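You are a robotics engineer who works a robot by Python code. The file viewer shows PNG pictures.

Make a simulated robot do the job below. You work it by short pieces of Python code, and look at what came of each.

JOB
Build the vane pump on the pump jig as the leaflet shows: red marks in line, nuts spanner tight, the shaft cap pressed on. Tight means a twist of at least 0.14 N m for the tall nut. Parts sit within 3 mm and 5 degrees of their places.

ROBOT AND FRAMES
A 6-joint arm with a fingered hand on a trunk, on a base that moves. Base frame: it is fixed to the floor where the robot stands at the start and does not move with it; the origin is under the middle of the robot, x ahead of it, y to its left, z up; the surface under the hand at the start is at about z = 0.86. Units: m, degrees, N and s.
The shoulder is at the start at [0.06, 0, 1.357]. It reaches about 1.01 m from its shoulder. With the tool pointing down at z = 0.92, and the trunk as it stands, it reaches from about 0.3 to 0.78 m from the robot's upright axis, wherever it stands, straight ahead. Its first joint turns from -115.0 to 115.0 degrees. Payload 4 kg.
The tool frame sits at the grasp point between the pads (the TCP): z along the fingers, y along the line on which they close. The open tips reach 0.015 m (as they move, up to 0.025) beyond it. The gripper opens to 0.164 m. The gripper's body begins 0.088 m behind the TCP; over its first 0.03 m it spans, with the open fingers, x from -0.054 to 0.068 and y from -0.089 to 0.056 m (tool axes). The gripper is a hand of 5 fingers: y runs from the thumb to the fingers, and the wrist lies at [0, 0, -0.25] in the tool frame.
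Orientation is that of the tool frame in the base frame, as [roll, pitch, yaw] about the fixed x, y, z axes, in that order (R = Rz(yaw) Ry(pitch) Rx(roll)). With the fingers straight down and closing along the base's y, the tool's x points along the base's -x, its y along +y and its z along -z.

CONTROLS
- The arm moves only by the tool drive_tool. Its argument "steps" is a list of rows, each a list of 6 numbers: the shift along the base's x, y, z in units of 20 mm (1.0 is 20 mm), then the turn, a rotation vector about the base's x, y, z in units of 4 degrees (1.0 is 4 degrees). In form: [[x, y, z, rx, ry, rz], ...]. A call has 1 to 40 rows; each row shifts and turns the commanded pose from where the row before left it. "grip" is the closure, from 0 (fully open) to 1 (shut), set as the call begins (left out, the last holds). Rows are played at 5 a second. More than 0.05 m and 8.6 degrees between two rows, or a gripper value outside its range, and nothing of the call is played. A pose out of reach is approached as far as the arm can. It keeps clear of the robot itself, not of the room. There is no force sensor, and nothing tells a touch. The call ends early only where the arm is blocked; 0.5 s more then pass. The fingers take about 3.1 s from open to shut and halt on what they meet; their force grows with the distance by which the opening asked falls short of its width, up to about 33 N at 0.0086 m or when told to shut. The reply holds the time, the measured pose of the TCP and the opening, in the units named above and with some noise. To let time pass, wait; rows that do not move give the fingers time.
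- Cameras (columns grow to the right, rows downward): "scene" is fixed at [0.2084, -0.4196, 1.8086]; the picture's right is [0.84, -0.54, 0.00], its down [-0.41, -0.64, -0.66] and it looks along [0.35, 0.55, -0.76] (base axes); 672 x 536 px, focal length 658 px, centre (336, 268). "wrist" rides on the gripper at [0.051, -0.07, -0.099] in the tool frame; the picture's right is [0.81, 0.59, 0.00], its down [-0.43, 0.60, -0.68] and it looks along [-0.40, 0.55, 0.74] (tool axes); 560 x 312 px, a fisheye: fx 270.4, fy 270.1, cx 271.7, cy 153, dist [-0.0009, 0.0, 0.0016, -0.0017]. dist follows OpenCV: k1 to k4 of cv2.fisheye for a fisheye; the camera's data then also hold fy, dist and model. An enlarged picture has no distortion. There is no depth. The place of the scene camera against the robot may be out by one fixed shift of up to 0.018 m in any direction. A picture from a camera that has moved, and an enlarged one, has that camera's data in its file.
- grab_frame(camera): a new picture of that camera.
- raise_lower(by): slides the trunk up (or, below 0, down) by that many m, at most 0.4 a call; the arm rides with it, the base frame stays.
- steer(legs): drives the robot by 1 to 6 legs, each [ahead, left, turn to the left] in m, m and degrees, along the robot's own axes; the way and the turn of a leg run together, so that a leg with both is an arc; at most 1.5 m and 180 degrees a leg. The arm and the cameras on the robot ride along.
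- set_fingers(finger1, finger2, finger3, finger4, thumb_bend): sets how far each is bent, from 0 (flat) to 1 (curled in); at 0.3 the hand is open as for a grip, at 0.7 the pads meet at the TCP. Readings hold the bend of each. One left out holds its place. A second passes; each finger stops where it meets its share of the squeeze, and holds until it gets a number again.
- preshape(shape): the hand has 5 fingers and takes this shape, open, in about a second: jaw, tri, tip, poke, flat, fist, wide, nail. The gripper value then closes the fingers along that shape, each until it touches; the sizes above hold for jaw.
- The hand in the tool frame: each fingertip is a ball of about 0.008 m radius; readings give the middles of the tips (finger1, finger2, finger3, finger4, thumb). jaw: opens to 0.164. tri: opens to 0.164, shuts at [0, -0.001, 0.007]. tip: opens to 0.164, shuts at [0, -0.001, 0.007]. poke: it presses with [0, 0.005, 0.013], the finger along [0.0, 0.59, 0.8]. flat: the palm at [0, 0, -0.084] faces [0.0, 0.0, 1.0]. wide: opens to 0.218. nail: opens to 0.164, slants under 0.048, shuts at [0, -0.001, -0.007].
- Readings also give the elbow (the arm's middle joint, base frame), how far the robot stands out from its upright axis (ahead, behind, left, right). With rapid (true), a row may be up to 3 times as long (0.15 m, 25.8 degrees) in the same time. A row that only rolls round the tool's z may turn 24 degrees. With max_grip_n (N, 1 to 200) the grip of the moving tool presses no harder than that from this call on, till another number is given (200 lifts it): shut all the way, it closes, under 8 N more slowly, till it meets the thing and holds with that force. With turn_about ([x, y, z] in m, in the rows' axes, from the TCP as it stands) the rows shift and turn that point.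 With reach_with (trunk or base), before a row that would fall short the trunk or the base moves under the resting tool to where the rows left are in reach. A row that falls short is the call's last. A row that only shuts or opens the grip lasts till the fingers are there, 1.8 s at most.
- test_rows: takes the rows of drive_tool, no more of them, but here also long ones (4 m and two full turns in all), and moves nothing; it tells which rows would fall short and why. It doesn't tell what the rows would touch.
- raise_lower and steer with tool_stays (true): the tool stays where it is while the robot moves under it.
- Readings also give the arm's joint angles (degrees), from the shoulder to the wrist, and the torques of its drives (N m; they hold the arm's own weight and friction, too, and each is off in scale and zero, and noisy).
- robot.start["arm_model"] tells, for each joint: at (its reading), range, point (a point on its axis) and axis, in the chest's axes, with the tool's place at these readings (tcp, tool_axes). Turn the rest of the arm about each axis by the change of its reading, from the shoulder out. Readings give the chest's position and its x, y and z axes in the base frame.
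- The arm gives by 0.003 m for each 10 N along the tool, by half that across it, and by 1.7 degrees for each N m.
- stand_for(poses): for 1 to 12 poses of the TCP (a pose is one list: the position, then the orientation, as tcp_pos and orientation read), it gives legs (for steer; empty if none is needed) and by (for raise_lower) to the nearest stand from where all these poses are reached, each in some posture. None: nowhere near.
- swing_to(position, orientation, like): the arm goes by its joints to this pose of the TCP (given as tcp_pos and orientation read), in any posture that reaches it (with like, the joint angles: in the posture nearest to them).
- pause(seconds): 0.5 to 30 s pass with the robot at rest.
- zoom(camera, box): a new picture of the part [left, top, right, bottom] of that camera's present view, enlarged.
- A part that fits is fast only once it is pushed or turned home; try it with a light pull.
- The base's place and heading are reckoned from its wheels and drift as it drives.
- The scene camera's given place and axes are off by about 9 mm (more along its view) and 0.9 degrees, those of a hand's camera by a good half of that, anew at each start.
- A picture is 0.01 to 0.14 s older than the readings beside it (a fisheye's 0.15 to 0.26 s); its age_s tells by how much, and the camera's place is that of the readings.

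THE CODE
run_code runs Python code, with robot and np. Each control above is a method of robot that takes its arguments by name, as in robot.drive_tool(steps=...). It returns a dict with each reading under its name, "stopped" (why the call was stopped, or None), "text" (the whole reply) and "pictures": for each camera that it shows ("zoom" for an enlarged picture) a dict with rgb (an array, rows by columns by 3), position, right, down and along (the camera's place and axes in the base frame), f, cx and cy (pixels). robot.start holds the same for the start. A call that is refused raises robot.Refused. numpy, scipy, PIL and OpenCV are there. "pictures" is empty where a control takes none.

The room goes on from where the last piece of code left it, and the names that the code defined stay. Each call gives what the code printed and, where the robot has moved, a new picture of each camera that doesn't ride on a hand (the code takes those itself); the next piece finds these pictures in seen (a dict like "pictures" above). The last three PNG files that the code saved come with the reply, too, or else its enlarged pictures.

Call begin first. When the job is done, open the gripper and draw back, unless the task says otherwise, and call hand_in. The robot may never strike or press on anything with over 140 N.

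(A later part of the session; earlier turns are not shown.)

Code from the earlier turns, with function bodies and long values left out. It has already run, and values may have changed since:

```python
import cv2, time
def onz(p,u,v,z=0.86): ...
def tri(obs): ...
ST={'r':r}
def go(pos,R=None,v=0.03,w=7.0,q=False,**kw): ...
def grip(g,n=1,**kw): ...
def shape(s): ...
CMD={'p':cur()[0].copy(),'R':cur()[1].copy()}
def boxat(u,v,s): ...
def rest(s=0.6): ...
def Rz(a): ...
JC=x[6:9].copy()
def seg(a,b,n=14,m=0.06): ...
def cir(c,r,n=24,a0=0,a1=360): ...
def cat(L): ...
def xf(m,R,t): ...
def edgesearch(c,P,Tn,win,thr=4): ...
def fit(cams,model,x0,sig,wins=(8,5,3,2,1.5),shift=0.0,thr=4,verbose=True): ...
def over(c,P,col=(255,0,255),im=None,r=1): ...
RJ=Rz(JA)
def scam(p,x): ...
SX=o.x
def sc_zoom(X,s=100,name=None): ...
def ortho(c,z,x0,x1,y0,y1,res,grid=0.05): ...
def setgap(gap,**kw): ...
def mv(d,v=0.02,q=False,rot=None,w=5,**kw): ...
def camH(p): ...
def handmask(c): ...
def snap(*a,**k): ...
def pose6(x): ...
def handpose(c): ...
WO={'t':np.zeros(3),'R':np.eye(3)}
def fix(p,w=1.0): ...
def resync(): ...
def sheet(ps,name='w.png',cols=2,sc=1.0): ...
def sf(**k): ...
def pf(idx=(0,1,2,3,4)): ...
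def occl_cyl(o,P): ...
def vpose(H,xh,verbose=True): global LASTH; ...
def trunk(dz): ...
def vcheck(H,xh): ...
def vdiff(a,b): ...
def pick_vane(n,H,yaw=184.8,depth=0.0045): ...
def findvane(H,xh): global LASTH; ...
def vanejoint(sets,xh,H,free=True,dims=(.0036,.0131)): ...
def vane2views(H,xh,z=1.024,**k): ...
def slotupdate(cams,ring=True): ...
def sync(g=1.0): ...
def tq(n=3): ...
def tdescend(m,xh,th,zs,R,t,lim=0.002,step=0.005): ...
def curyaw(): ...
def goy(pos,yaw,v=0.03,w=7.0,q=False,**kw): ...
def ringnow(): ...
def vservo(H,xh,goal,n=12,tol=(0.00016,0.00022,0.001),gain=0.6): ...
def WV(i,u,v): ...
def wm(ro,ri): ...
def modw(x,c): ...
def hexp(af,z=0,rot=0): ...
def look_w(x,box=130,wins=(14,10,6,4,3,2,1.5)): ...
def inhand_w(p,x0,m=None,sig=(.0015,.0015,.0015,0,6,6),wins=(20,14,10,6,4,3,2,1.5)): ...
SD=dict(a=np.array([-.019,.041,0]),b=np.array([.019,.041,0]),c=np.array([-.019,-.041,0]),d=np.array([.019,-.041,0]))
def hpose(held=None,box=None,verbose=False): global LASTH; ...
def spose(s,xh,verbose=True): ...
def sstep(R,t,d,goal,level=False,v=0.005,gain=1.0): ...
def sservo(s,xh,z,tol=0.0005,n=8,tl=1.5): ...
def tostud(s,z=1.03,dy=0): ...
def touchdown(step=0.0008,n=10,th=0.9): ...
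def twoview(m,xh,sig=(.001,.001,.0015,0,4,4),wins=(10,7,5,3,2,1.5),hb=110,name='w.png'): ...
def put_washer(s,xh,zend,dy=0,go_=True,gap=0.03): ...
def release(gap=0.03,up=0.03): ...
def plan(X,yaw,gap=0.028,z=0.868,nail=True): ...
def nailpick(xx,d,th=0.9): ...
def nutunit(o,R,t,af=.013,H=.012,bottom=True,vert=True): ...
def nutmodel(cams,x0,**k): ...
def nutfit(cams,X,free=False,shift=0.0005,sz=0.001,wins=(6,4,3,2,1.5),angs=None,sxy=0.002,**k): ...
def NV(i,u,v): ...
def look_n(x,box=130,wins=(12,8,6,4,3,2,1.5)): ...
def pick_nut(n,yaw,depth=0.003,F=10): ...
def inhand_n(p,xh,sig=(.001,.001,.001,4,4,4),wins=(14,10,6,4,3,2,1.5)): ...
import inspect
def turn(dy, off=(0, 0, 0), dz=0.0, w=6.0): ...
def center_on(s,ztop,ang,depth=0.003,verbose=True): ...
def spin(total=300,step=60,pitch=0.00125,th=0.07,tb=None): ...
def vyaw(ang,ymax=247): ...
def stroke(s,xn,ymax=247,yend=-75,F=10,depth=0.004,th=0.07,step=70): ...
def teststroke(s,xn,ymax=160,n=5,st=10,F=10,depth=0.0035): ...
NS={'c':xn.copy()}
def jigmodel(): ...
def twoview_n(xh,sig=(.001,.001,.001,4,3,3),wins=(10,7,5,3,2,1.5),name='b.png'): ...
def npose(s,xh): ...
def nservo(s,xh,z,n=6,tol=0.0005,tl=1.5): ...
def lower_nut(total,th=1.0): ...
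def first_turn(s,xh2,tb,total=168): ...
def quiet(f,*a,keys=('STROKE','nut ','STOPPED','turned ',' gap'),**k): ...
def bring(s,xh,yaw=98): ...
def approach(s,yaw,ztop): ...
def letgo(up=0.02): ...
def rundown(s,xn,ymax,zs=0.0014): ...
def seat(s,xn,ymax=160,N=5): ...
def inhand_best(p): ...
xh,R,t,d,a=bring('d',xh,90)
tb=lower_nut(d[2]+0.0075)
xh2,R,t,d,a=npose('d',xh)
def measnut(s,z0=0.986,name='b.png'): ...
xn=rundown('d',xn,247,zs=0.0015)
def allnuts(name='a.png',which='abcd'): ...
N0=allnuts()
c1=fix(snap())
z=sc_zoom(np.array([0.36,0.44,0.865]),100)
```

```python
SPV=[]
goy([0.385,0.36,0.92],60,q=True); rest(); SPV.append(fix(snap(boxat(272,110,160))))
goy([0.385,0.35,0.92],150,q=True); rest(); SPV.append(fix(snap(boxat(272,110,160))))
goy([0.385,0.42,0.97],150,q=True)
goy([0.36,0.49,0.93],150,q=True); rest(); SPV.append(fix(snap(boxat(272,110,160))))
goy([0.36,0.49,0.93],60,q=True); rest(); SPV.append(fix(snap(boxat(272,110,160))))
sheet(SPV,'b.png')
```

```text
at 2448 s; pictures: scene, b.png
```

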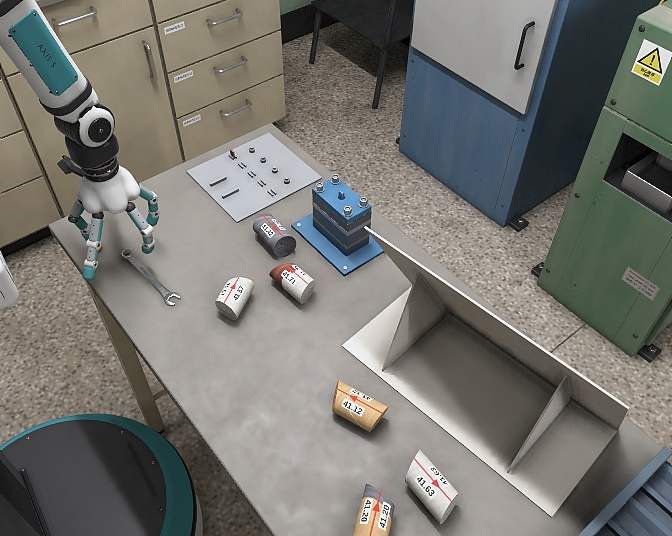

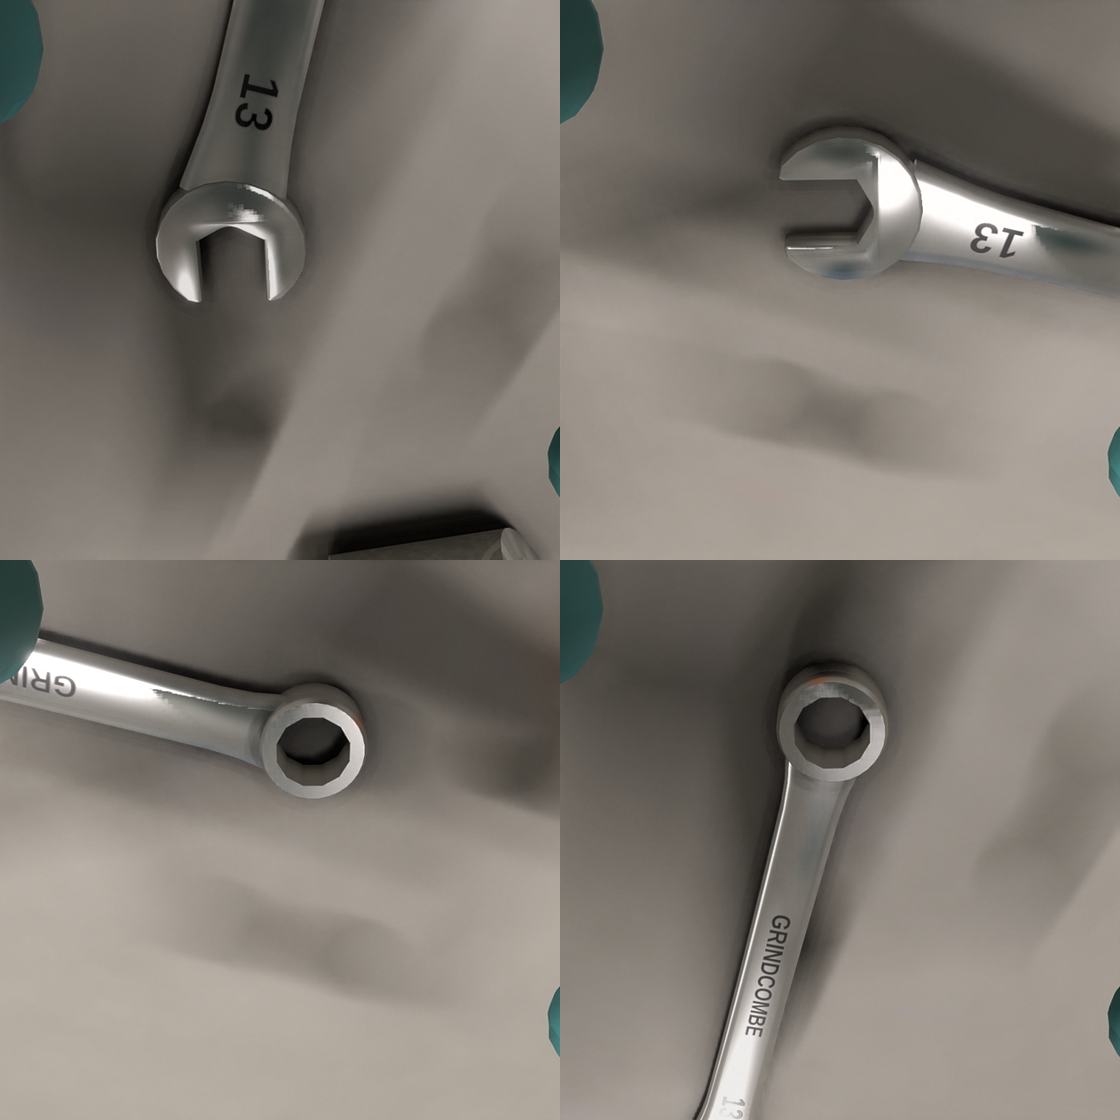

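```python
c0,c1,c2,c3=SPV
for nm,obs in [('throat',[(c0,233,223),(c1,873-560,206)]),('tipL',[(c0,201,301),(c1,781-560,180)]),('tipR',[(c0,269,299),(c1,786-560,247)]),('cornL',[(c0,198,238),(c1,860-560,178)]),('cornR',[(c0,265,237),(c1,858-560,244)]),('ring',[(c2,313,750-560),(c3,832-560,731-560)]),('13',[(c0,257,103),(c1,997-560,240)])]:
    print(nm,tri(obs))
A=[ortho(c,0.8665,0.36,0.41,0.325,0.385,0.0001,0.01) for c in (c0,c1)]+[ortho(c,0.869,0.33,0.38,0.47,0.53,0.0001,0.01) for c in (c2,c3)]
sheet(A,'b.png')
```

```text
throat (array([0.3802, 0.3558, 0.8625]), [0.0014, 0.0014])
tipL (array([0.3806, 0.3374, 0.8652]), [0.0009, 0.0009])
tipR (array([0.3935, 0.3434, 0.8648]), [0.001, 0.001])
cornL (array([0.3749, 0.3508, 0.8643]), [0.0011, 0.0011])
cornR (array([0.3873, 0.3562, 0.8644]), [0.0009, 0.0009])
ring (array([0.3541, 0.4988, 0.8698]), [0.0009, 0.0009])
13 (array([0.3755, 0.3804, 0.8649]), [0.001, 0.001])
at 2448 s; pictures: b.png
```

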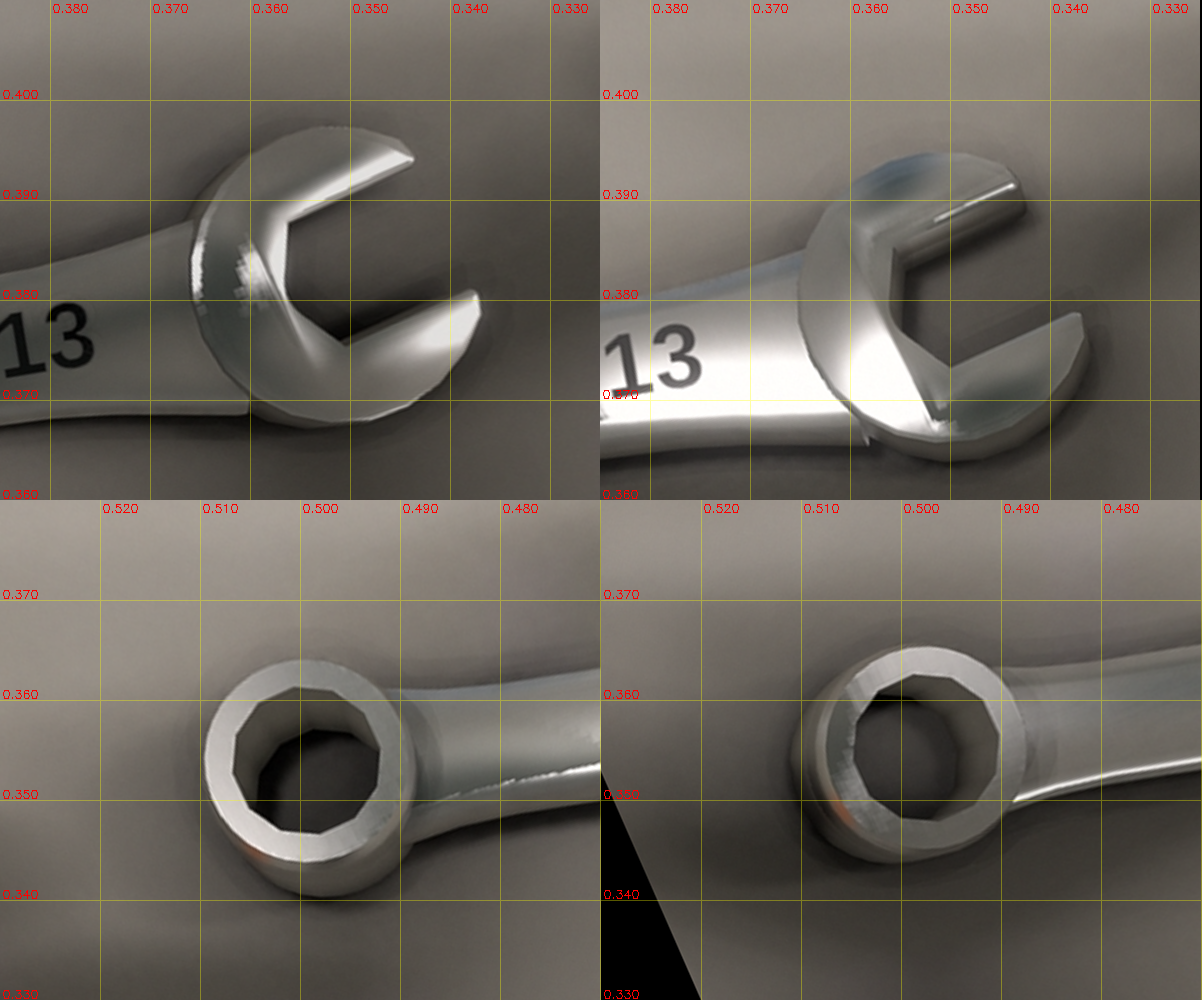

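```python
def reach(poses):
    for p_,y_ in poses:
        r=robot.stand_for(poses=[[*map(float,WO['R'].T@(np.array(p_)-WO['t'])),180.0,0.0,float((y_+180)%360-180)]]); print(np.round(p_,3),y_,r['text'][:150].replace('\n',' | '))
print(ST['r']['orientation'],curyaw(),ST['r']['trunk travel left (down, up)'] if 'trunk travel left (down, up)' in ST['r'] else '')
L_=0.055; u=lambda a:np.array([np.cos(np.radians(a)),np.sin(np.radians(a)),0])
Xd=JC+RJ@SD['d']; Xb=JC+RJ@SD['b']
reach([(np.r_[(Xd+L_*u(f))[:2],0.976],f) for f in (67,30,0)]+[(np.r_[(Xb+L_*u(f))[:2],0.976],f) for f in (113,53)])
mv([0,0,0.02],q=True); shape('nail'); setgap(0.028)
SPX=np.array([0.3833,0.3499,0.8655]); G=SPX+L_*u(100.9)
goy([G[0],G[1],0.93],100.9,q=True); goy([G[0],G[1],0.89],100.9,v=0.01,q=True); rest(); pf()
c=fix(snap(boxat(272,140,280))); pH=handpose(c)[1]; print(pH)
sheet([c,ortho(c,0.8645,pH[0]-0.03,pH[0]+0.03,pH[1]-0.075,pH[1]+0.045,0.00012,0.01)],'b.png')
```

```text
[180.0, 0.3, 60.0] 60.00000000000021 [-0.78, 0.21]
[0.77  0.326 0.976] 67 legs: [[0.15, -0.15, 0.0]] | by: 0.0
[0.796 0.303 0.976] 30 legs: [[0.15, -0.15, 0.0]] | by: 0.0
[0.803 0.275 0.976] 0 legs: [[0.15, -0.15, 0.0]] | by: 0.0
[0.72  0.407 0.976] 113 legs: [[0.075, -0.075, 0.0]] | by: 0.0
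[0.774 0.401 0.976] 53 legs: [[0.15, -0.15, 0.0]] | by: 0.0
bend [0.0, 0.69, 0.69, 0.0, 0.57] [113.3 -36.1 -10.8] [13.5 17.5 -7.2] [-12.9  18.1  -7.2] [-113.6  -37.3  -10.8] [  0.  -21.2  -8.4]
[0.3732 0.4051 0.8908]
at 2456 s; pictures: scene, b.png
```

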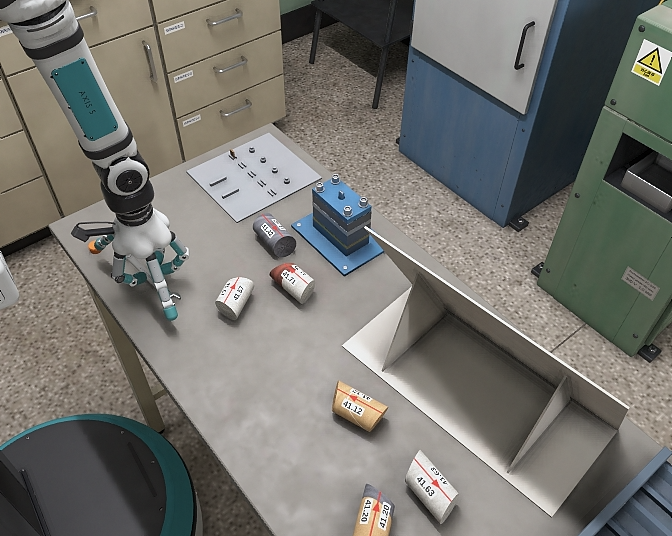

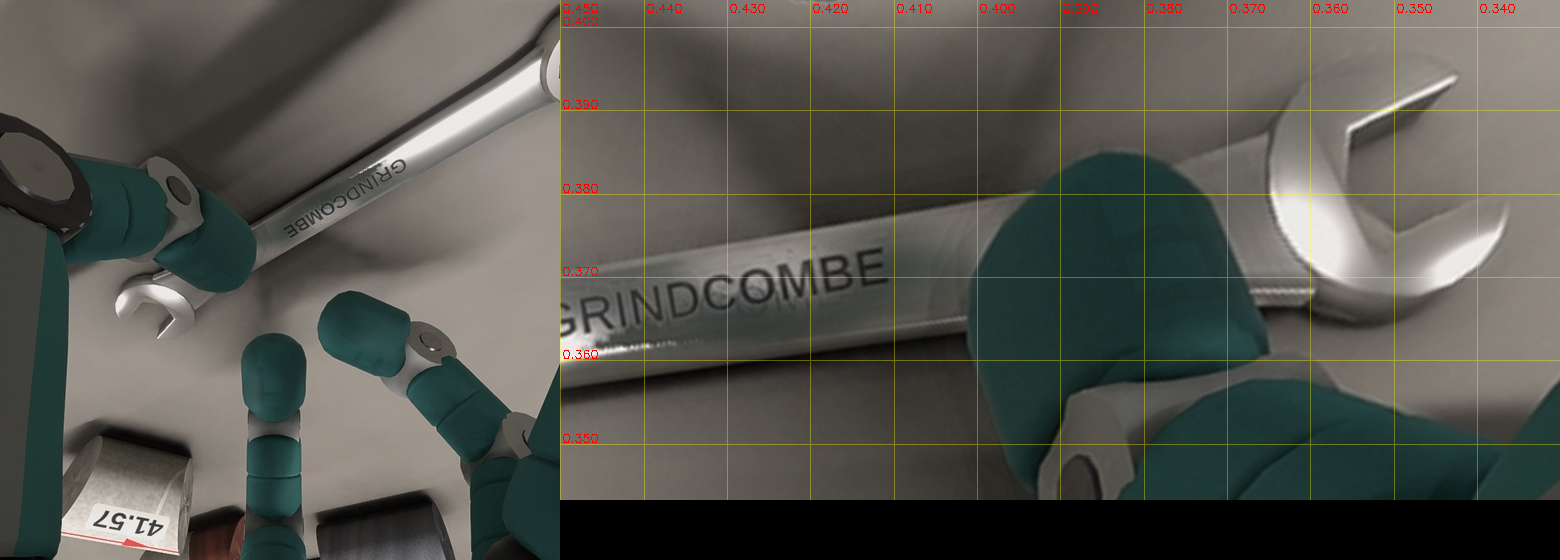

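```python
def testto(p_,y_):
    d=np.array(p_)-CMD['p']; dy=y_-curyaw()
    r=robot.test_rows(steps=[[0,0,(1.05-CMD['p'][2])/0.02,0,0,0],[d[0]/0.02,d[1]/0.02,0,0,0,dy/4],[0,0,(p_[2]-1.05)/0.02,0,0,0]]); print(np.round(p_,3),y_,r['text'][:330].replace('\n',' | '))
for f in (67,45,30,7): testto(np.r_[(Xd+L_*u(f))[:2],0.976],f)
for f in (113,80,53): testto(np.r_[(Xb+L_*u(f))[:2],0.976],f)
s=scam(seen['scene'],SX); print(onz(s,158,424,0.0), onz(s,100,300,0.6))
print(robot.start['arm_model'])
```

```text
[0.77  0.326 0.976] 67 every row is in reach | fingertips at the last pose, as now bent (base frame): [[0.779, 0.446, 0.987], [0.789, 0.333, 0.983], [0.78, 0.308, 0.983], [0.69, 0.238, 0.987], [0.748, 0.336, 0.984]]
[0.787 0.314 0.976] 45 every row is in reach | fingertips at the last pose, as now bent (base frame): [[0.84, 0.421, 0.987], [0.807, 0.313, 0.983], [0.789, 0.294, 0.983], [0.68, 0.262, 0.987], [0.77, 0.331, 0.984]]
[0.796 0.303 0.976] 30 every row is in reach | fingertips at the last pose, as now bent (base frame): [[0.874, 0.392, 0.987], [0.814, 0.296, 0.983], [0.792, 0.282, 0.983], [0.678, 0.28, 0.987], [0.783, 0.323, 0.984]]
[0.803 0.282 0.976] 7 every row is in reach | fingertips at the last pose, as now bent (base frame): [[0.909, 0.333, 0.987], [0.816, 0.268, 0.983], [0.791, 0.264, 0.983], [0.685, 0.306, 0.987], [0.799, 0.305, 0.984]]
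[0.72  0.407 0.976] 113 every row is in reach | fingertips at the last pose, as now bent (base frame): [[0.641, 0.499, 0.987], [0.729, 0.428, 0.983], [0.74, 0.404, 0.983], [0.728, 0.291, 0.987], [0.698, 0.401, 0.984]]
[0.751 0.411 0.976] 80 every row is in reach | fingertips at the last pose, as now bent (base frame): [[0.734, 0.53, 0.987], [0.768, 0.423, 0.983], [0.765, 0.397, 0.983], [0.693, 0.308, 0.987], [0.728, 0.416, 0.984]]
[0.774 0.401 0.976] 53 every row is in reach | fingertips at the last pose, as now bent (base frame): [[0.812, 0.514, 0.987], [0.794, 0.403, 0.983], [0.779, 0.381, 0.983], [0.675, 0.334, 0.987], [0.755, 0.416, 0.984]]
[0.2995 0.6449 0.    ] [0.2874 0.6592 0.6   ]
{'at': [11.75, 16.63, 0.0, 119.12, -0.01, 44.25, -101.75], 'range': [[-112.0, 112.0], [-18.0, 155.0], [0.0, 0.0], [2.0, 147.0], [-164.0, 164.0], [-81.0, 81.0], [-172.0, 172.0]], 'point': [[0.0585, -0.0007, -0.0996], [0.0584, -0.0007, 0.0004], [0.0879, -0.007, 0.1018], [0.1934, -0.0291, 0.3274], [0.3092, -0.0531, 0.2621], [0.4972, -0.092, 0.0654], [0.4973, -0.092, -0.0046]], 'axis': [[0.0012, 0.0005, -1.0], [0.2036, 0.9791, 0.0008], [0.0, 0.0, 0.0], [0.2036, 0.9791, 0.0008], [0.684, -0.1417, -0.7156], [0.2035, 0.9791, 0.0007], [0.0012, 0.0005, -1.0]], 'slides': [False, False, False, False, False, False, False], 'tcp': [0.4975, -0.0919, -0.1847], 'tool_axes': [[-1.0, -0.0001, -0.0012], [-0.0001, 1.0, 0.0005], [0.0012, 0.0005, -1.0]]}
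at 2456 s; pictures: scene
```

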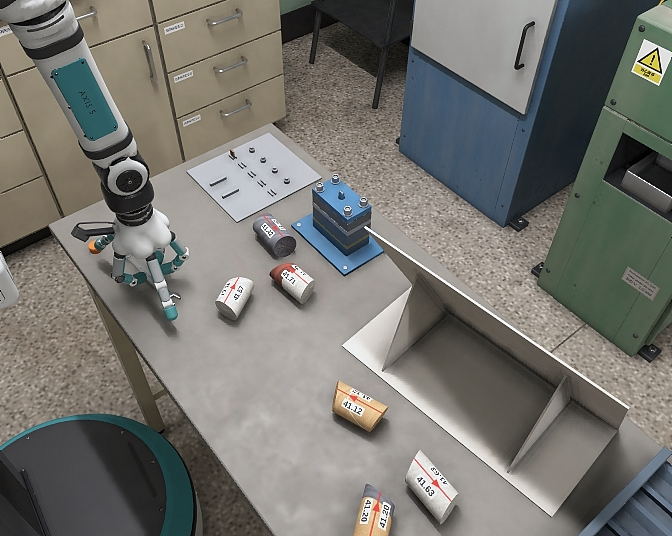

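```python
SP0=dict(jaw=SPX.copy(),phi=100.9)
goy([0.3729,0.4042,0.872],100.9,v=0.005,q=True); rest()
c=fix(snap(boxat(272,140,200))); pH=handpose(c)[1]; print(pH,ST['r']['tcp_pos'])
trunk(0.8645-pH[2]); ST['dz']=pH[2]-0.8645
tb=tq(3)
for i in range(8):
    trunk(-0.0007); ST['dz']+=0.0007; t1=tq(2); print(ST['r']['tcp_pos'],(t1-tb).round(2),np.array(ST['r']['fingertips'])[:,2])
    if t1[1]-tb[1]>0.45: break
c2=fix(snap(boxat(272,140,200)))
sheet([c,c2,sc_zoom(G,90)],'b.png',cols=3)
```

```text
[0.3712 0.4047 0.8705] [0.3716, 0.4051, 0.8711]
[0.3721, 0.4051, 0.8655] [-0.06 -0.04 -0.08  0.13 -0.01 -0.01  0.  ] [-0.0108 -0.0072 -0.0072 -0.0108 -0.0084]
[0.3712, 0.4049, 0.8638] [ 0.08 -0.16 -0.18  0.17 -0.04  0.01 -0.02] [-0.0108 -0.0072 -0.0072 -0.0108 -0.0084]
[0.3722, 0.405, 0.8625] [ 0.02  0.09 -0.16  0.23 -0.01 -0.01  0.02] [-0.0108 -0.0072 -0.0072 -0.0108 -0.0084]
[0.3724, 0.4063, 0.8618] [-0.1   0.12 -0.04  0.13  0.01  0.05 -0.02] [-0.0108 -0.0072 -0.0072 -0.0108 -0.0084]
[0.3715, 0.4052, 0.8622] [-0.15  0.12 -0.14  0.18  0.   -0.01  0.  ] [-0.0108 -0.0072 -0.0072 -0.0108 -0.0084]
[0.3721, 0.4055, 0.8619] [-0.2  -0.12 -0.11  0.22 -0.01 -0.01 -0.01] [-0.0108 -0.0072 -0.0072 -0.0108 -0.0084]
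[0.3726, 0.4054, 0.8612] [-0.12  0.06 -0.02  0.22  0.02  0.03 -0.01] [-0.0108 -0.0072 -0.0072 -0.0108 -0.0084]
[0.3714, 0.4053, 0.8607] [-0.14  0.76 -0.14  0.47  0.05  0.09 -0.06] [-0.0108 -0.0081 -0.0081 -0.0108 -0.0084]
at 2473 s; pictures: scene, b.png
```

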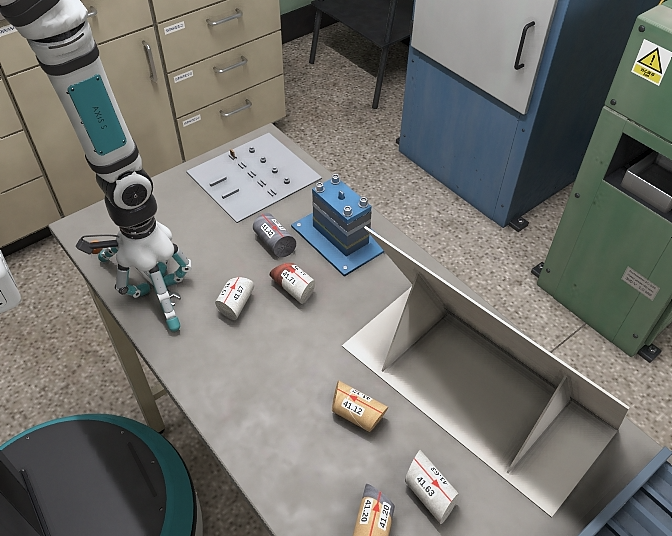

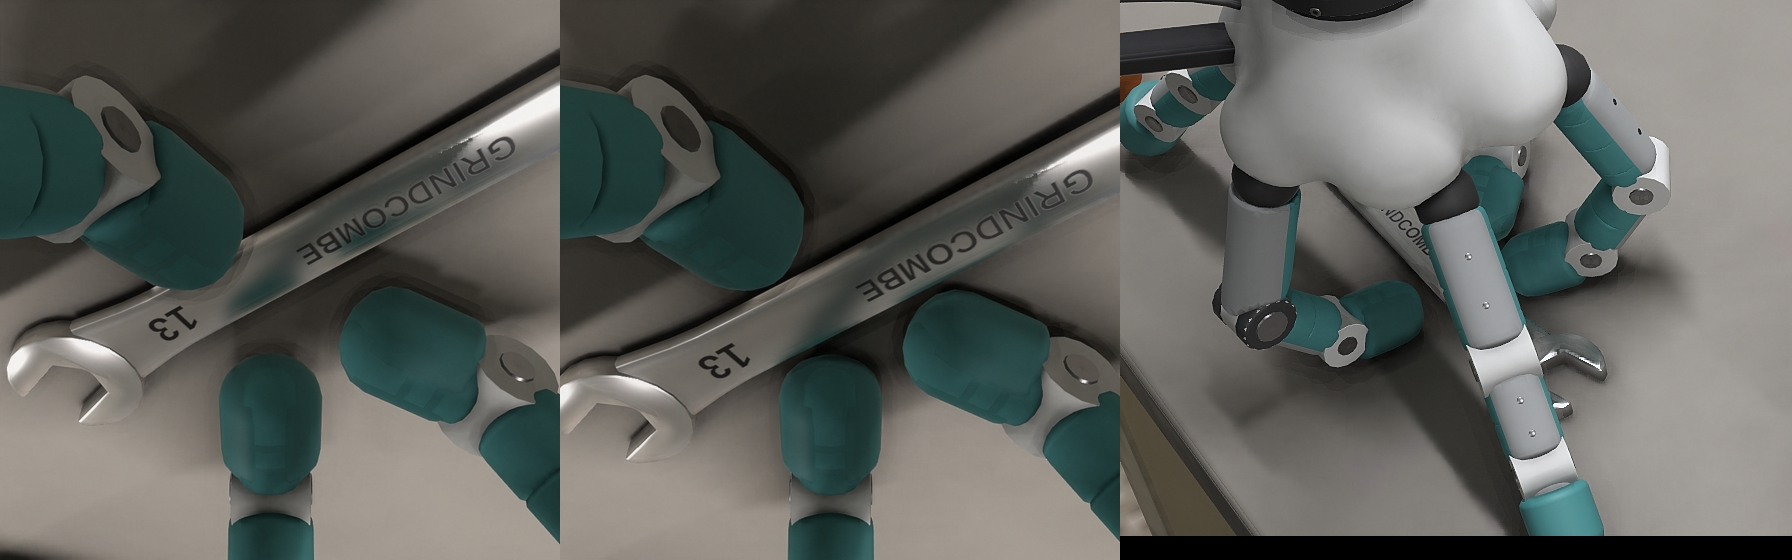

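```python
r=grip(1.0,n=4,max_grip_n=8); rest(1.0); print(r['finger_gap'],(tq(2)-tb).round(2)); pf()
a=snap(boxat(272,150,260))
trunk(0.004); rest(); pf(); print((tq(2)-tb).round(2)); b=snap(boxat(272,150,260))
sheet([a,b,sc_zoom(G,110)],'b.png',cols=3)
```

```text
0.014 [ 0.17  1.23 -0.08 -0.01 -0.07 -0.33  0.  ]
bend [0.11, 0.73, 0.73, 0.13, 0.61] [104.8 -33.6  -3.8] [ 7.7 11.8 -7.8] [-8.5 11.  -8.1] [-105.   -34.4   -4.2] [ -0.4 -12.9  -7.3]
bend [0.13, 0.73, 0.73, 0.16, 0.61] [103.1 -33.8  -2. ] [ 7.9 10.6 -8.3] [-8.5 11.  -8.1] [-101.5  -33.6   -2.2] [  0.4 -14.9  -7.1]
[ 0.1   0.58 -0.01 -0.25 -0.07 -0.14  0.02]
at 2478 s; pictures: scene, b.png
```

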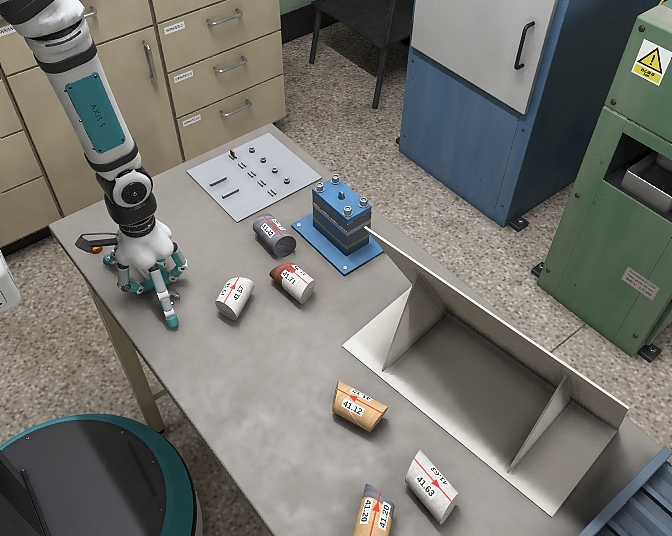

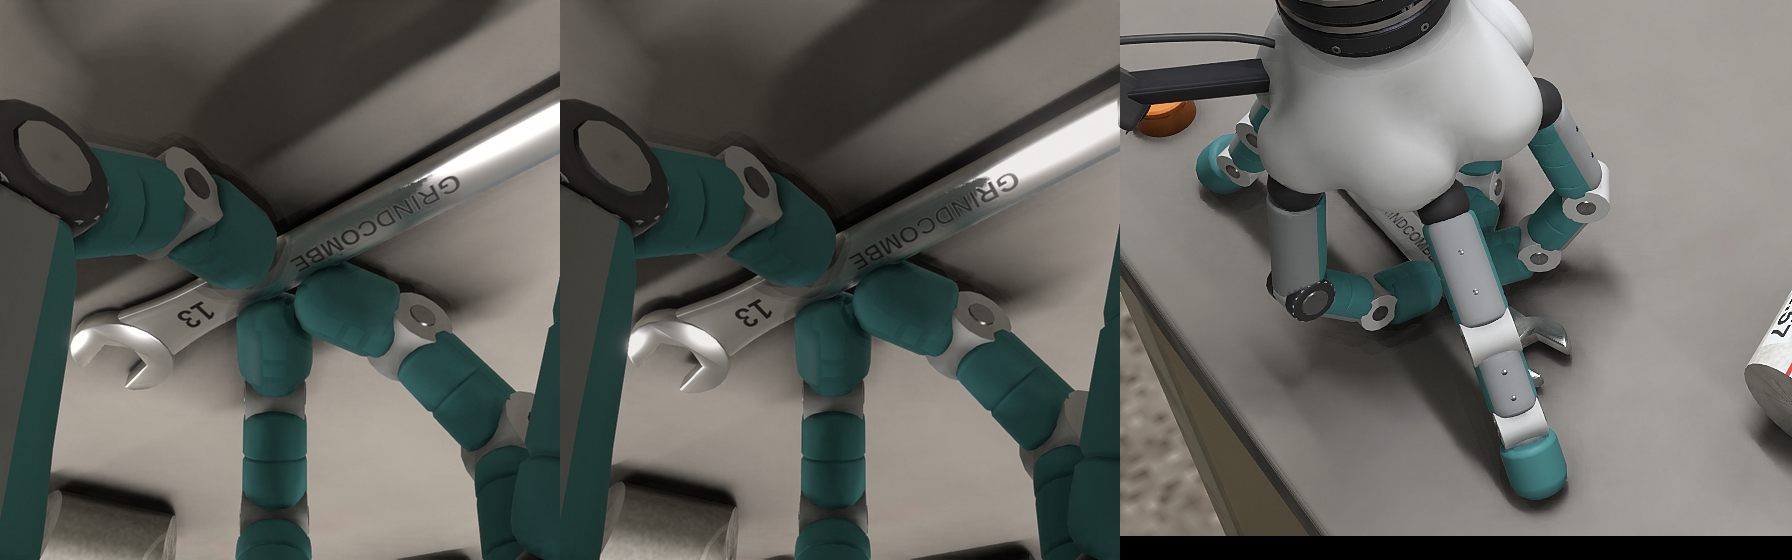

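```python
r=grip(1.0,n=4,max_grip_n=20); rest(1.0); print(r['finger_gap']); pf()
trunk(0.004); rest(); a=snap(boxat(272,150,260)); za=sc_zoom(G,110)
r=sf(finger1=0,finger4=0); rest(); pf(); print((tq(2)-tb).round(2)); b=snap(boxat(272,150,260))
sheet([a,b,za,sc_zoom(G,110)],'b.png',cols=2)
```

```text
0.012
bend [0.12, 0.73, 0.73, 0.09, 0.61] [104.6 -34.   -3.6] [ 7.9 10.6 -8.3] [-8.5 11.  -8.1] [-108.6  -34.6   -5.6] [  0.1 -13.9  -8. ]
bend [0.12, 0.73, 0.73, 0.09, 0.61] [104.6 -34.   -3.6] [ 8.  10.8 -7.9] [-8.5 11.  -8.1] [-108.1  -35.2   -7.2] [  0.1 -13.9  -8. ]
[ 0.1   0.32 -0.02 -0.15  0.03  0.07 -0.01]
at 2484 s; pictures: scene, b.png
```

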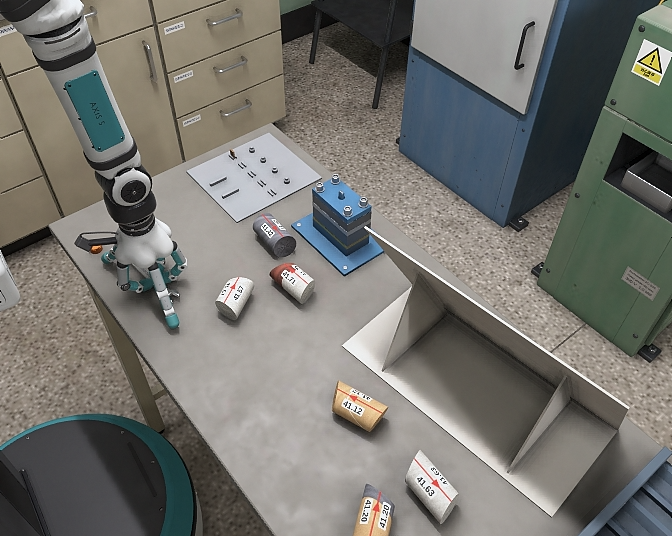

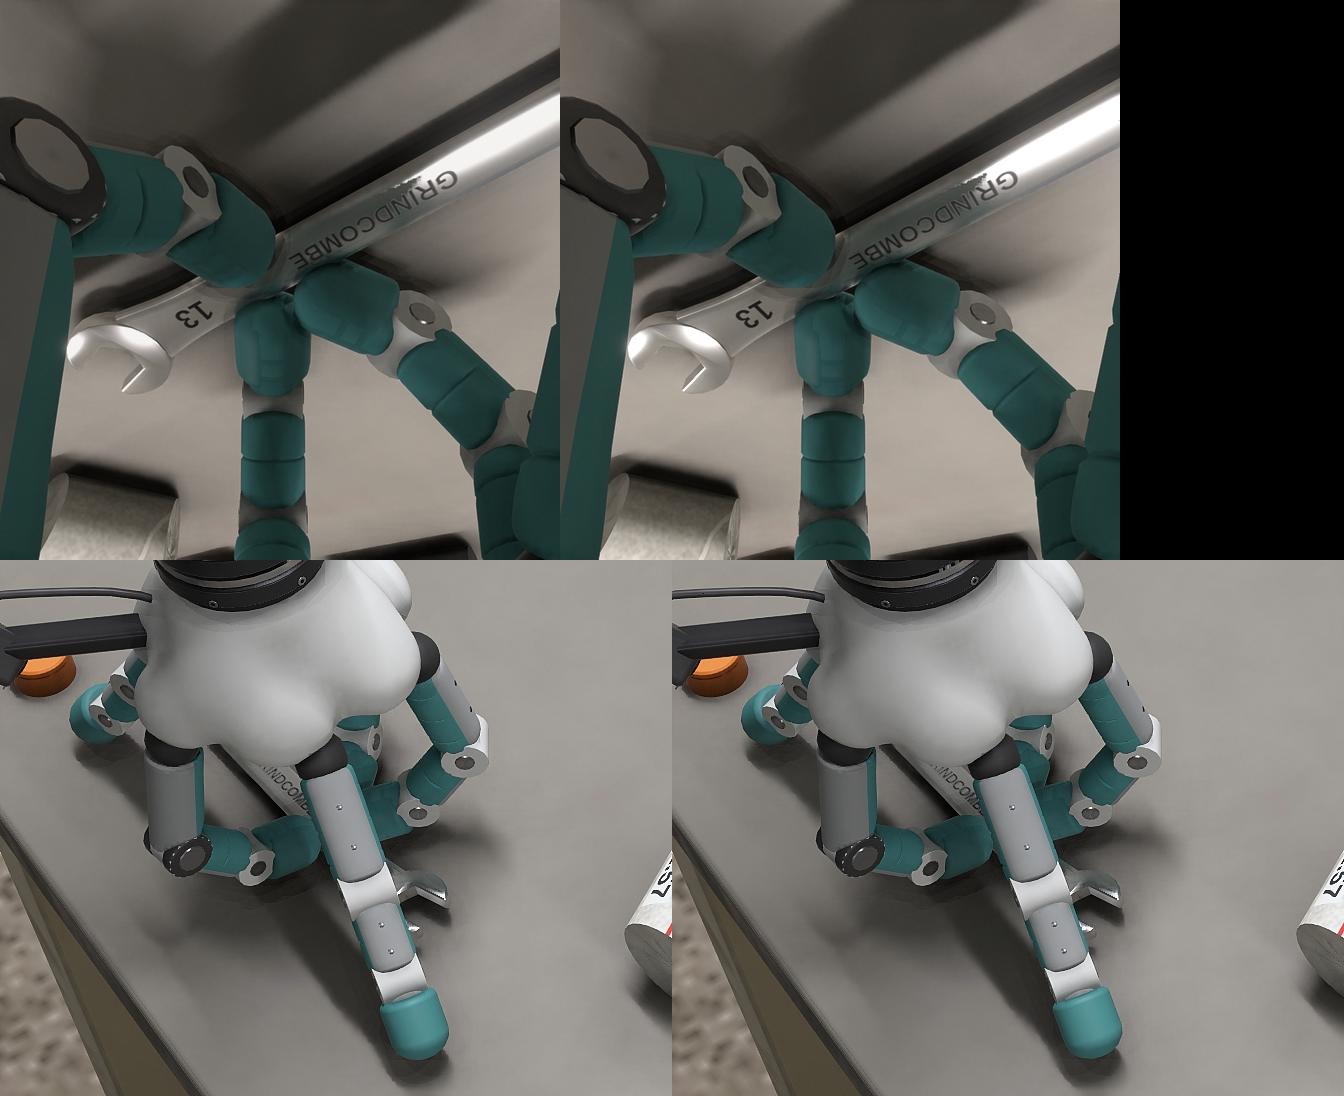

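```python
sf(finger1=0,finger4=0); pf()
trunk(ST['dz']-0.008) if ST['dz']>0.008 else None
ST['dz']=0
mv([0,0,0.016],v=0.004,q=True); rest(1.0); pf()
b=snap(boxat(272,150,300)); 
mv([0,0,0],rot=[0,0,-25],w=2.5,q=True); rest(1.0)
b2=snap(boxat(272,150,300)); z=sc_zoom(G+[0,0.02,0.03],130)
sheet([b,b2,z],'b.png',cols=3); print(ST['r']['tcp_pos'])
```

```text
bend [0.12, 0.73, 0.73, 0.09, 0.61] [104.6 -34.   -3.6] [ 8.  10.8 -7.9] [-8.5 11.  -8.1] [-108.1  -35.2   -7.2] [  0.1 -13.9  -8. ]
bend [0.12, 0.73, 0.73, 0.09, 0.61] [104.6 -34.   -3.6] [ 8.  10.8 -7.9] [-8.5 11.  -8.1] [-108.1  -35.2   -7.2] [  0.1 -13.9  -8. ]
[0.3712, 0.4045, 0.8875]
at 2491 s; pictures: scene, b.png
```

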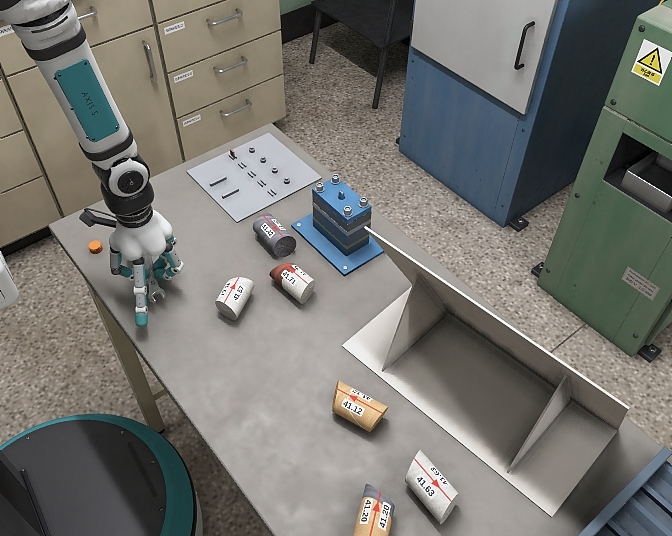

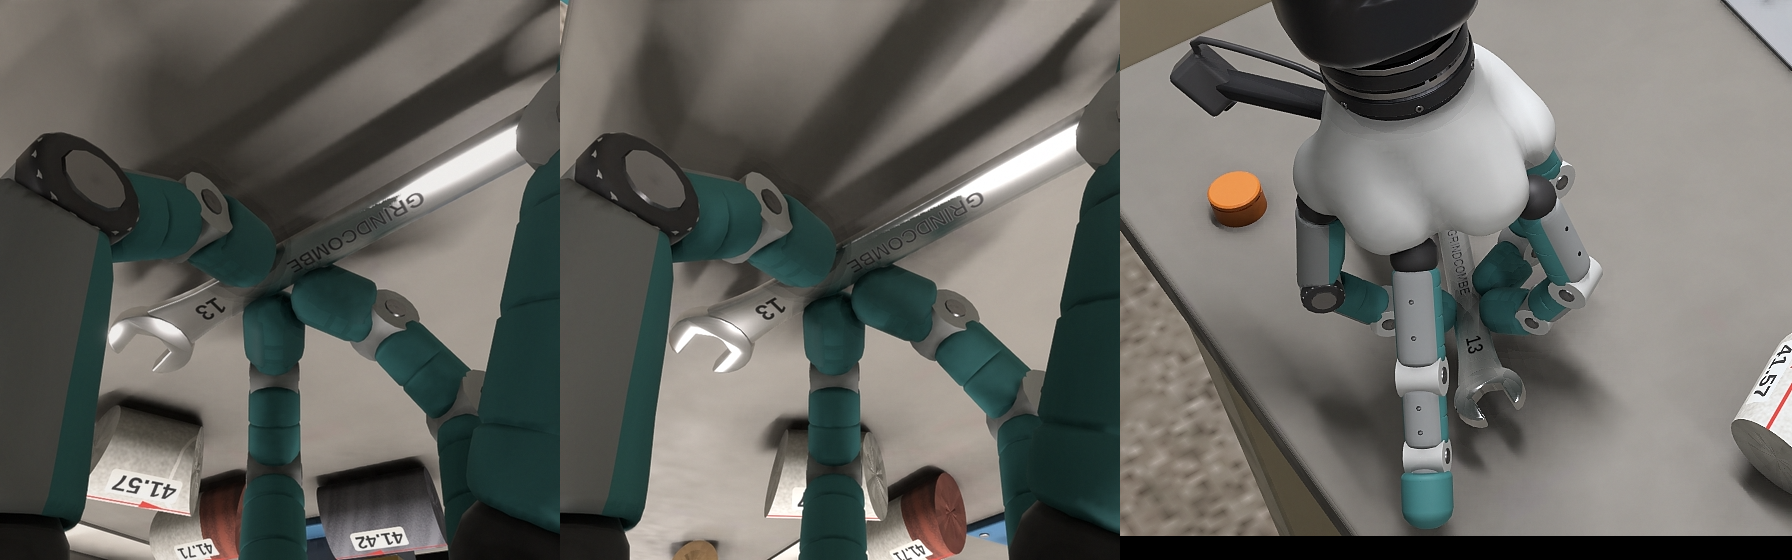

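```python
SPD=np.array([0.0068,0.0102,0.0143,0.0012,0.0055])  # half jaw, tip length, head radius, head centre back, thickness
def jawmodel(dims,o=None,full=True):
    w,lt,Rh,cb,th=dims; e=w*np.tan(np.radians(30)); L=[]
    for sg in (1,-1):
        L.append(seg(np.array([-e,sg*w,0]),np.array([lt,sg*w,0]),12,0.08)); L.append(seg(np.array([-e,sg*w,0]),np.array([-2*e,0,0]),6,0.15))
    a=np.radians(np.linspace(48,312,44)); P=np.c_[Rh*np.cos(a)-cb,Rh*np.sin(a),0*a-0.0007]; Tn=np.c_[-np.sin(a),np.cos(a),0*a]; L.append((P,Tn))
    return cat(L)   # jaw frame: +x = opening direction, z=0 top
def jmod(x,c): return xf(jawmodel(x[6:11] if len(x)>6 else SPD),*pose6(x))
for c in SPV[:2]: c['hand']=np.zeros(c['rgb'].shape[:2],np.uint8) if 'hand' not in c else c['hand']
x0=np.r_[0.3833,0.3499,0.8655,-64,0,0,SPD]
x,inf=fit(SPV[:2],jmod,x0,[.001,.001,.001,2,0,0,.0004,0,.0005,.0007,0],wins=(10,7,5,3,2,1.5),shift=0.001,thr=3)
print(x[6:]*1000)
sheet([over(c,jmod(x,c)[0],r=0.6) for c in inf['cams']],'b.png')
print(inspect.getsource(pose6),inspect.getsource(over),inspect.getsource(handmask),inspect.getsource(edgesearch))
```

```text
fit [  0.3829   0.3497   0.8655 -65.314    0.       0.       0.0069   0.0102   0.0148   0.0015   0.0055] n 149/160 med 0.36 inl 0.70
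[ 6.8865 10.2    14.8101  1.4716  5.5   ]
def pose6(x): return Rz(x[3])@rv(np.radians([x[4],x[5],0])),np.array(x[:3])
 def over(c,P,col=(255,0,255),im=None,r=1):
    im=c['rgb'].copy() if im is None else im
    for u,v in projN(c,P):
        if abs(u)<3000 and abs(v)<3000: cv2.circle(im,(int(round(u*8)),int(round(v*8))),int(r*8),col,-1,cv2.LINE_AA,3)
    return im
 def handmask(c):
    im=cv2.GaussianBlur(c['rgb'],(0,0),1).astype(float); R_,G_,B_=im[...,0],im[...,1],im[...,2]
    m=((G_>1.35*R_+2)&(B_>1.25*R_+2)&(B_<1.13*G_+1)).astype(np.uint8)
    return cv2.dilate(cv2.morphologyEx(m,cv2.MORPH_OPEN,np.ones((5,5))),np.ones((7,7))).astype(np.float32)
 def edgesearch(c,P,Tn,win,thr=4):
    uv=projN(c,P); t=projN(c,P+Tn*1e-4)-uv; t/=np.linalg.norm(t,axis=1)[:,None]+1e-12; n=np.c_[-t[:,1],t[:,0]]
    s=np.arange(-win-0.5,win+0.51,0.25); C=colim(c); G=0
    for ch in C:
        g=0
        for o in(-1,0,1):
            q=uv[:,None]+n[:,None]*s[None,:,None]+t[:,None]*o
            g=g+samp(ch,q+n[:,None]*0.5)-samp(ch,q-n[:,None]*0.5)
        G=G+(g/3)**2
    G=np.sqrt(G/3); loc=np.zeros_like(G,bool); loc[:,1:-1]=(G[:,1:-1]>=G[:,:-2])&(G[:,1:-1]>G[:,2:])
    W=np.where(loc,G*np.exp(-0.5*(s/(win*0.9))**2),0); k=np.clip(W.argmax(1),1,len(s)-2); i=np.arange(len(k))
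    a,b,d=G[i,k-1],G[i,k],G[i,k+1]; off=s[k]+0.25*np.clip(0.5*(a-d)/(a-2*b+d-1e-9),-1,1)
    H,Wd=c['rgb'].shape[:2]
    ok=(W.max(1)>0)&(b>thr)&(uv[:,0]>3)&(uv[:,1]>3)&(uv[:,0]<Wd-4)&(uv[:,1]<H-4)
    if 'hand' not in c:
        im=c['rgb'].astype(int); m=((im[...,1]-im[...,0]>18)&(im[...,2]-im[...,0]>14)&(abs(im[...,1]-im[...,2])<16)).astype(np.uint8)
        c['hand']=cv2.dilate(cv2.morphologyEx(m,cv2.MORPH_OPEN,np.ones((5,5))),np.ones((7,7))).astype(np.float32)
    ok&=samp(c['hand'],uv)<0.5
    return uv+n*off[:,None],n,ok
at 2491 s; pictures: b.png
```

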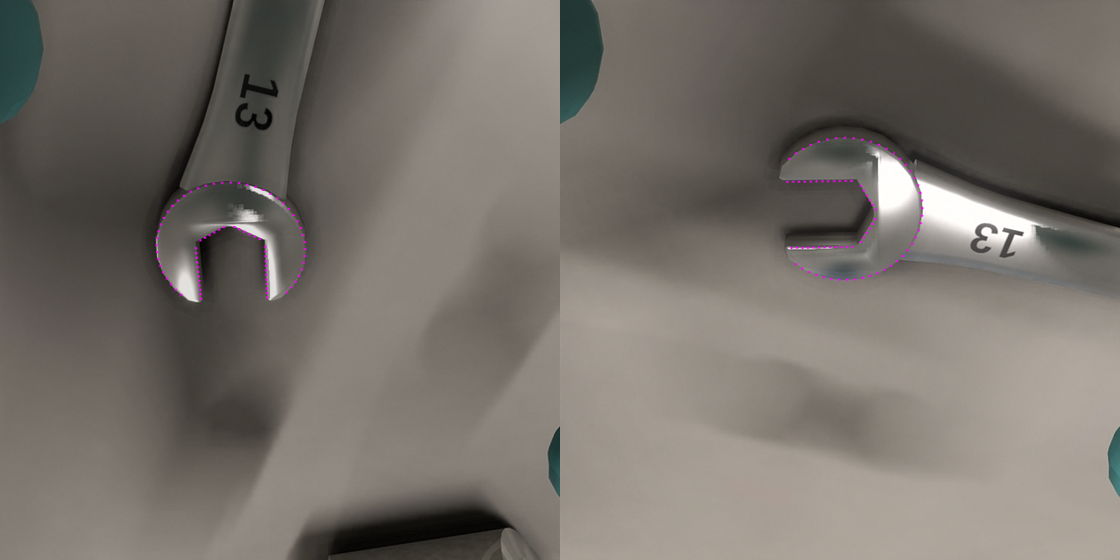

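```python
SPD=x[6:11].copy()
pj=snap(boxat(190,185,110)); cH=camH(pj)
best=None
for dx in (-0.002,0,0.002):
  for dy in (-0.057,-0.055,-0.053):
    x0=np.array([dx,dy,0.0055,-76,0,0]); xs,inf=fit([cH],jmod,x0,[.002,.002,.0005,3,1,1],wins=(14,10,7,5,3,2,1.5),thr=3,verbose=False); sc=inf['n']*inf['inl']
    if best is None or sc>best[0]: best=(sc,xs,inf)
xs=best[1]; print((xs[:3]*1000).round(2),xs[3:].round(1),best[2]['n'],best[2]['inl']); im=over(cH,jmod(xs,cH)[0],r=0.6)
def jawgoal(s,phi,back,ztop,xs):
    "hand position and yaw that put the jaw 'back' m before nut s, its top at ztop; phi = hand yaw"
    RH=Rz(phi-90); j=RH@pose6(xs)[0][:,0]; j[2]=0; X=JC+RJ@SD[s]; t=np.r_[X[:2],ztop]-back*j/np.linalg.norm(j); return t-RH@xs[:3]
def phis(ang,xs,near): 
    f=ang+30-xs[3]+90; return near+((f-near+30)%60-30)
phi=phis(N0['a'][3],xs,109); g=jawgoal('a',phi,0.028,1.005,xs); print(phi,g)
go([CMD['p'][0],CMD['p'][1],1.01],v=0.012,q=True); goy([g[0],g[1],1.01],phi,v=0.015,w=4,q=True); goy(g,phi,v=0.005,q=True); rest(); pf()
pj2=snap(boxat(200,185,130)); z=sc_zoom(JC+RJ@SD['a']+[0,0.01,0.01],90)
sheet([im,pj2,z],'b.png',cols=3)
```

```text
[ -1.56 -54.12   6.8 ] [-72.6   3.   -1.3] 57 0.6140350877192983
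106.85455643685998 [0.6733 0.429  0.9982]
bend [0.12, 0.73, 0.73, 0.09, 0.61] [104.6 -34.   -3.6] [ 9.5 12.4 -7.5] [-8.5 11.  -8.1] [-108.1  -35.2   -7.2] [  0.1 -13.9  -8. ]
at 2500 s; pictures: scene, b.png
```

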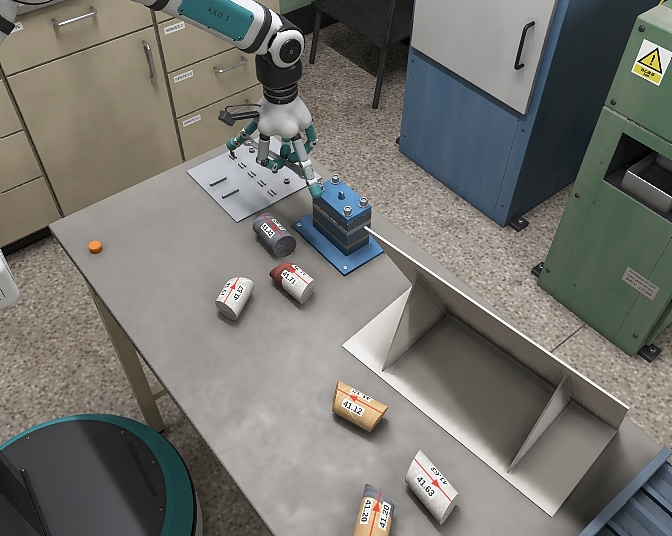

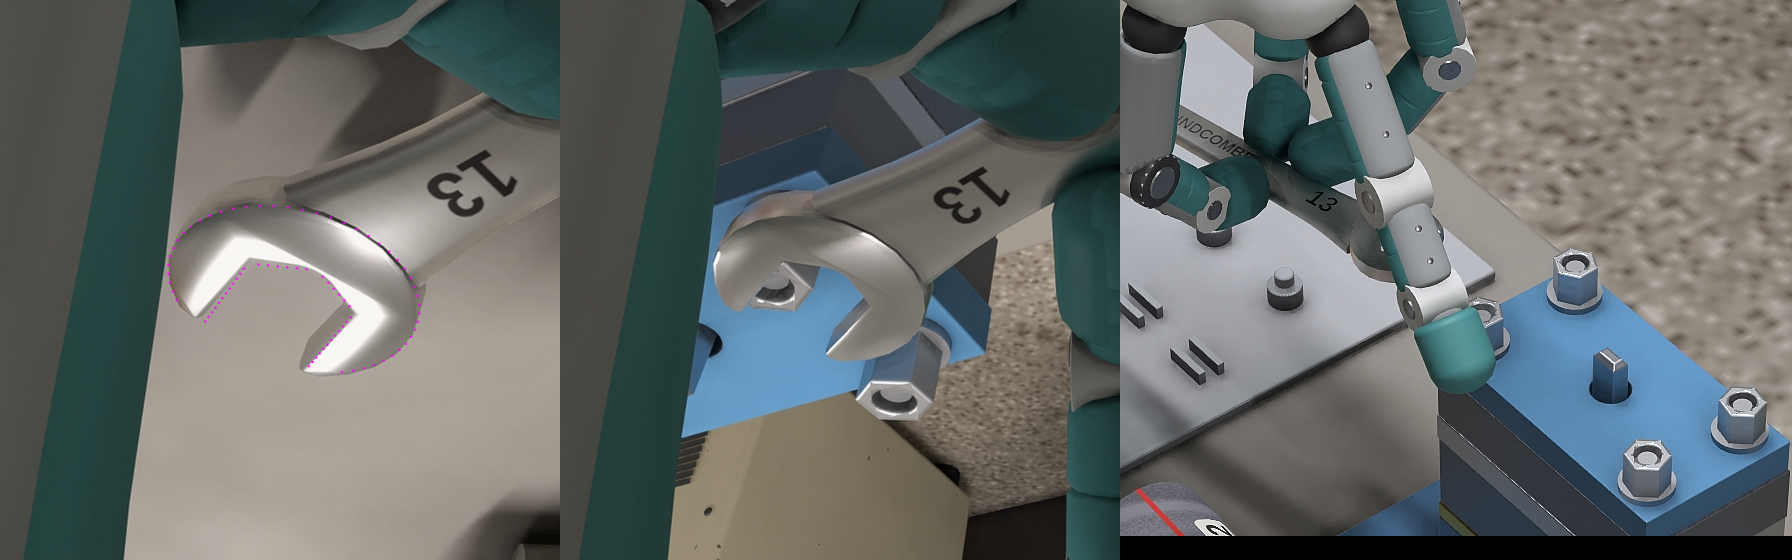

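```python
go([CMD['p'][0],CMD['p'][1],1.012],v=0.008,q=True)
VS=[]
for y_ in (145,185,60,20):
    goy([0.64,0.42,1.012],y_,v=0.012,w=4,q=True); rest(); RH,pH=handpose(fix(snap()))
    z=sc_zoom(pH+RH@np.array([0,0.015,0]),120); z['hand']=cv2.erode(handmask(z),np.ones((5,5)))
    # express the camera in the hand frame
    zh=dict(z,position=RH.T@(z['position']-pH),right=RH.T@z['right'],down=RH.T@z['down'],along=RH.T@z['along']); VS.append(zh)
wv1=camH(snap(boxat(190,185,110))); wv2=camH(snap(boxat(400,90,200)))
def spmodel():
    d=np.array([np.cos(np.radians(165.8)),np.sin(np.radians(165.8)),0]); c=0.1517*d+[0,0,0.0021]
    return cat([jawmodel(SPD),cir(c,0.0101,24),cir(c,0.0074,20)])
SPM=spmodel(); smod=lambda x,c: xf(SPM,*pose6(x))
x0=np.array([0,-0.055,0.006,-75,0,0])
sheet([over(c,smod(x0,c)[0],r=0.4) for c in VS+[wv1,wv2]],'b.png',cols=3)
```

```text
at 2517 s; pictures: scene, b.png
```

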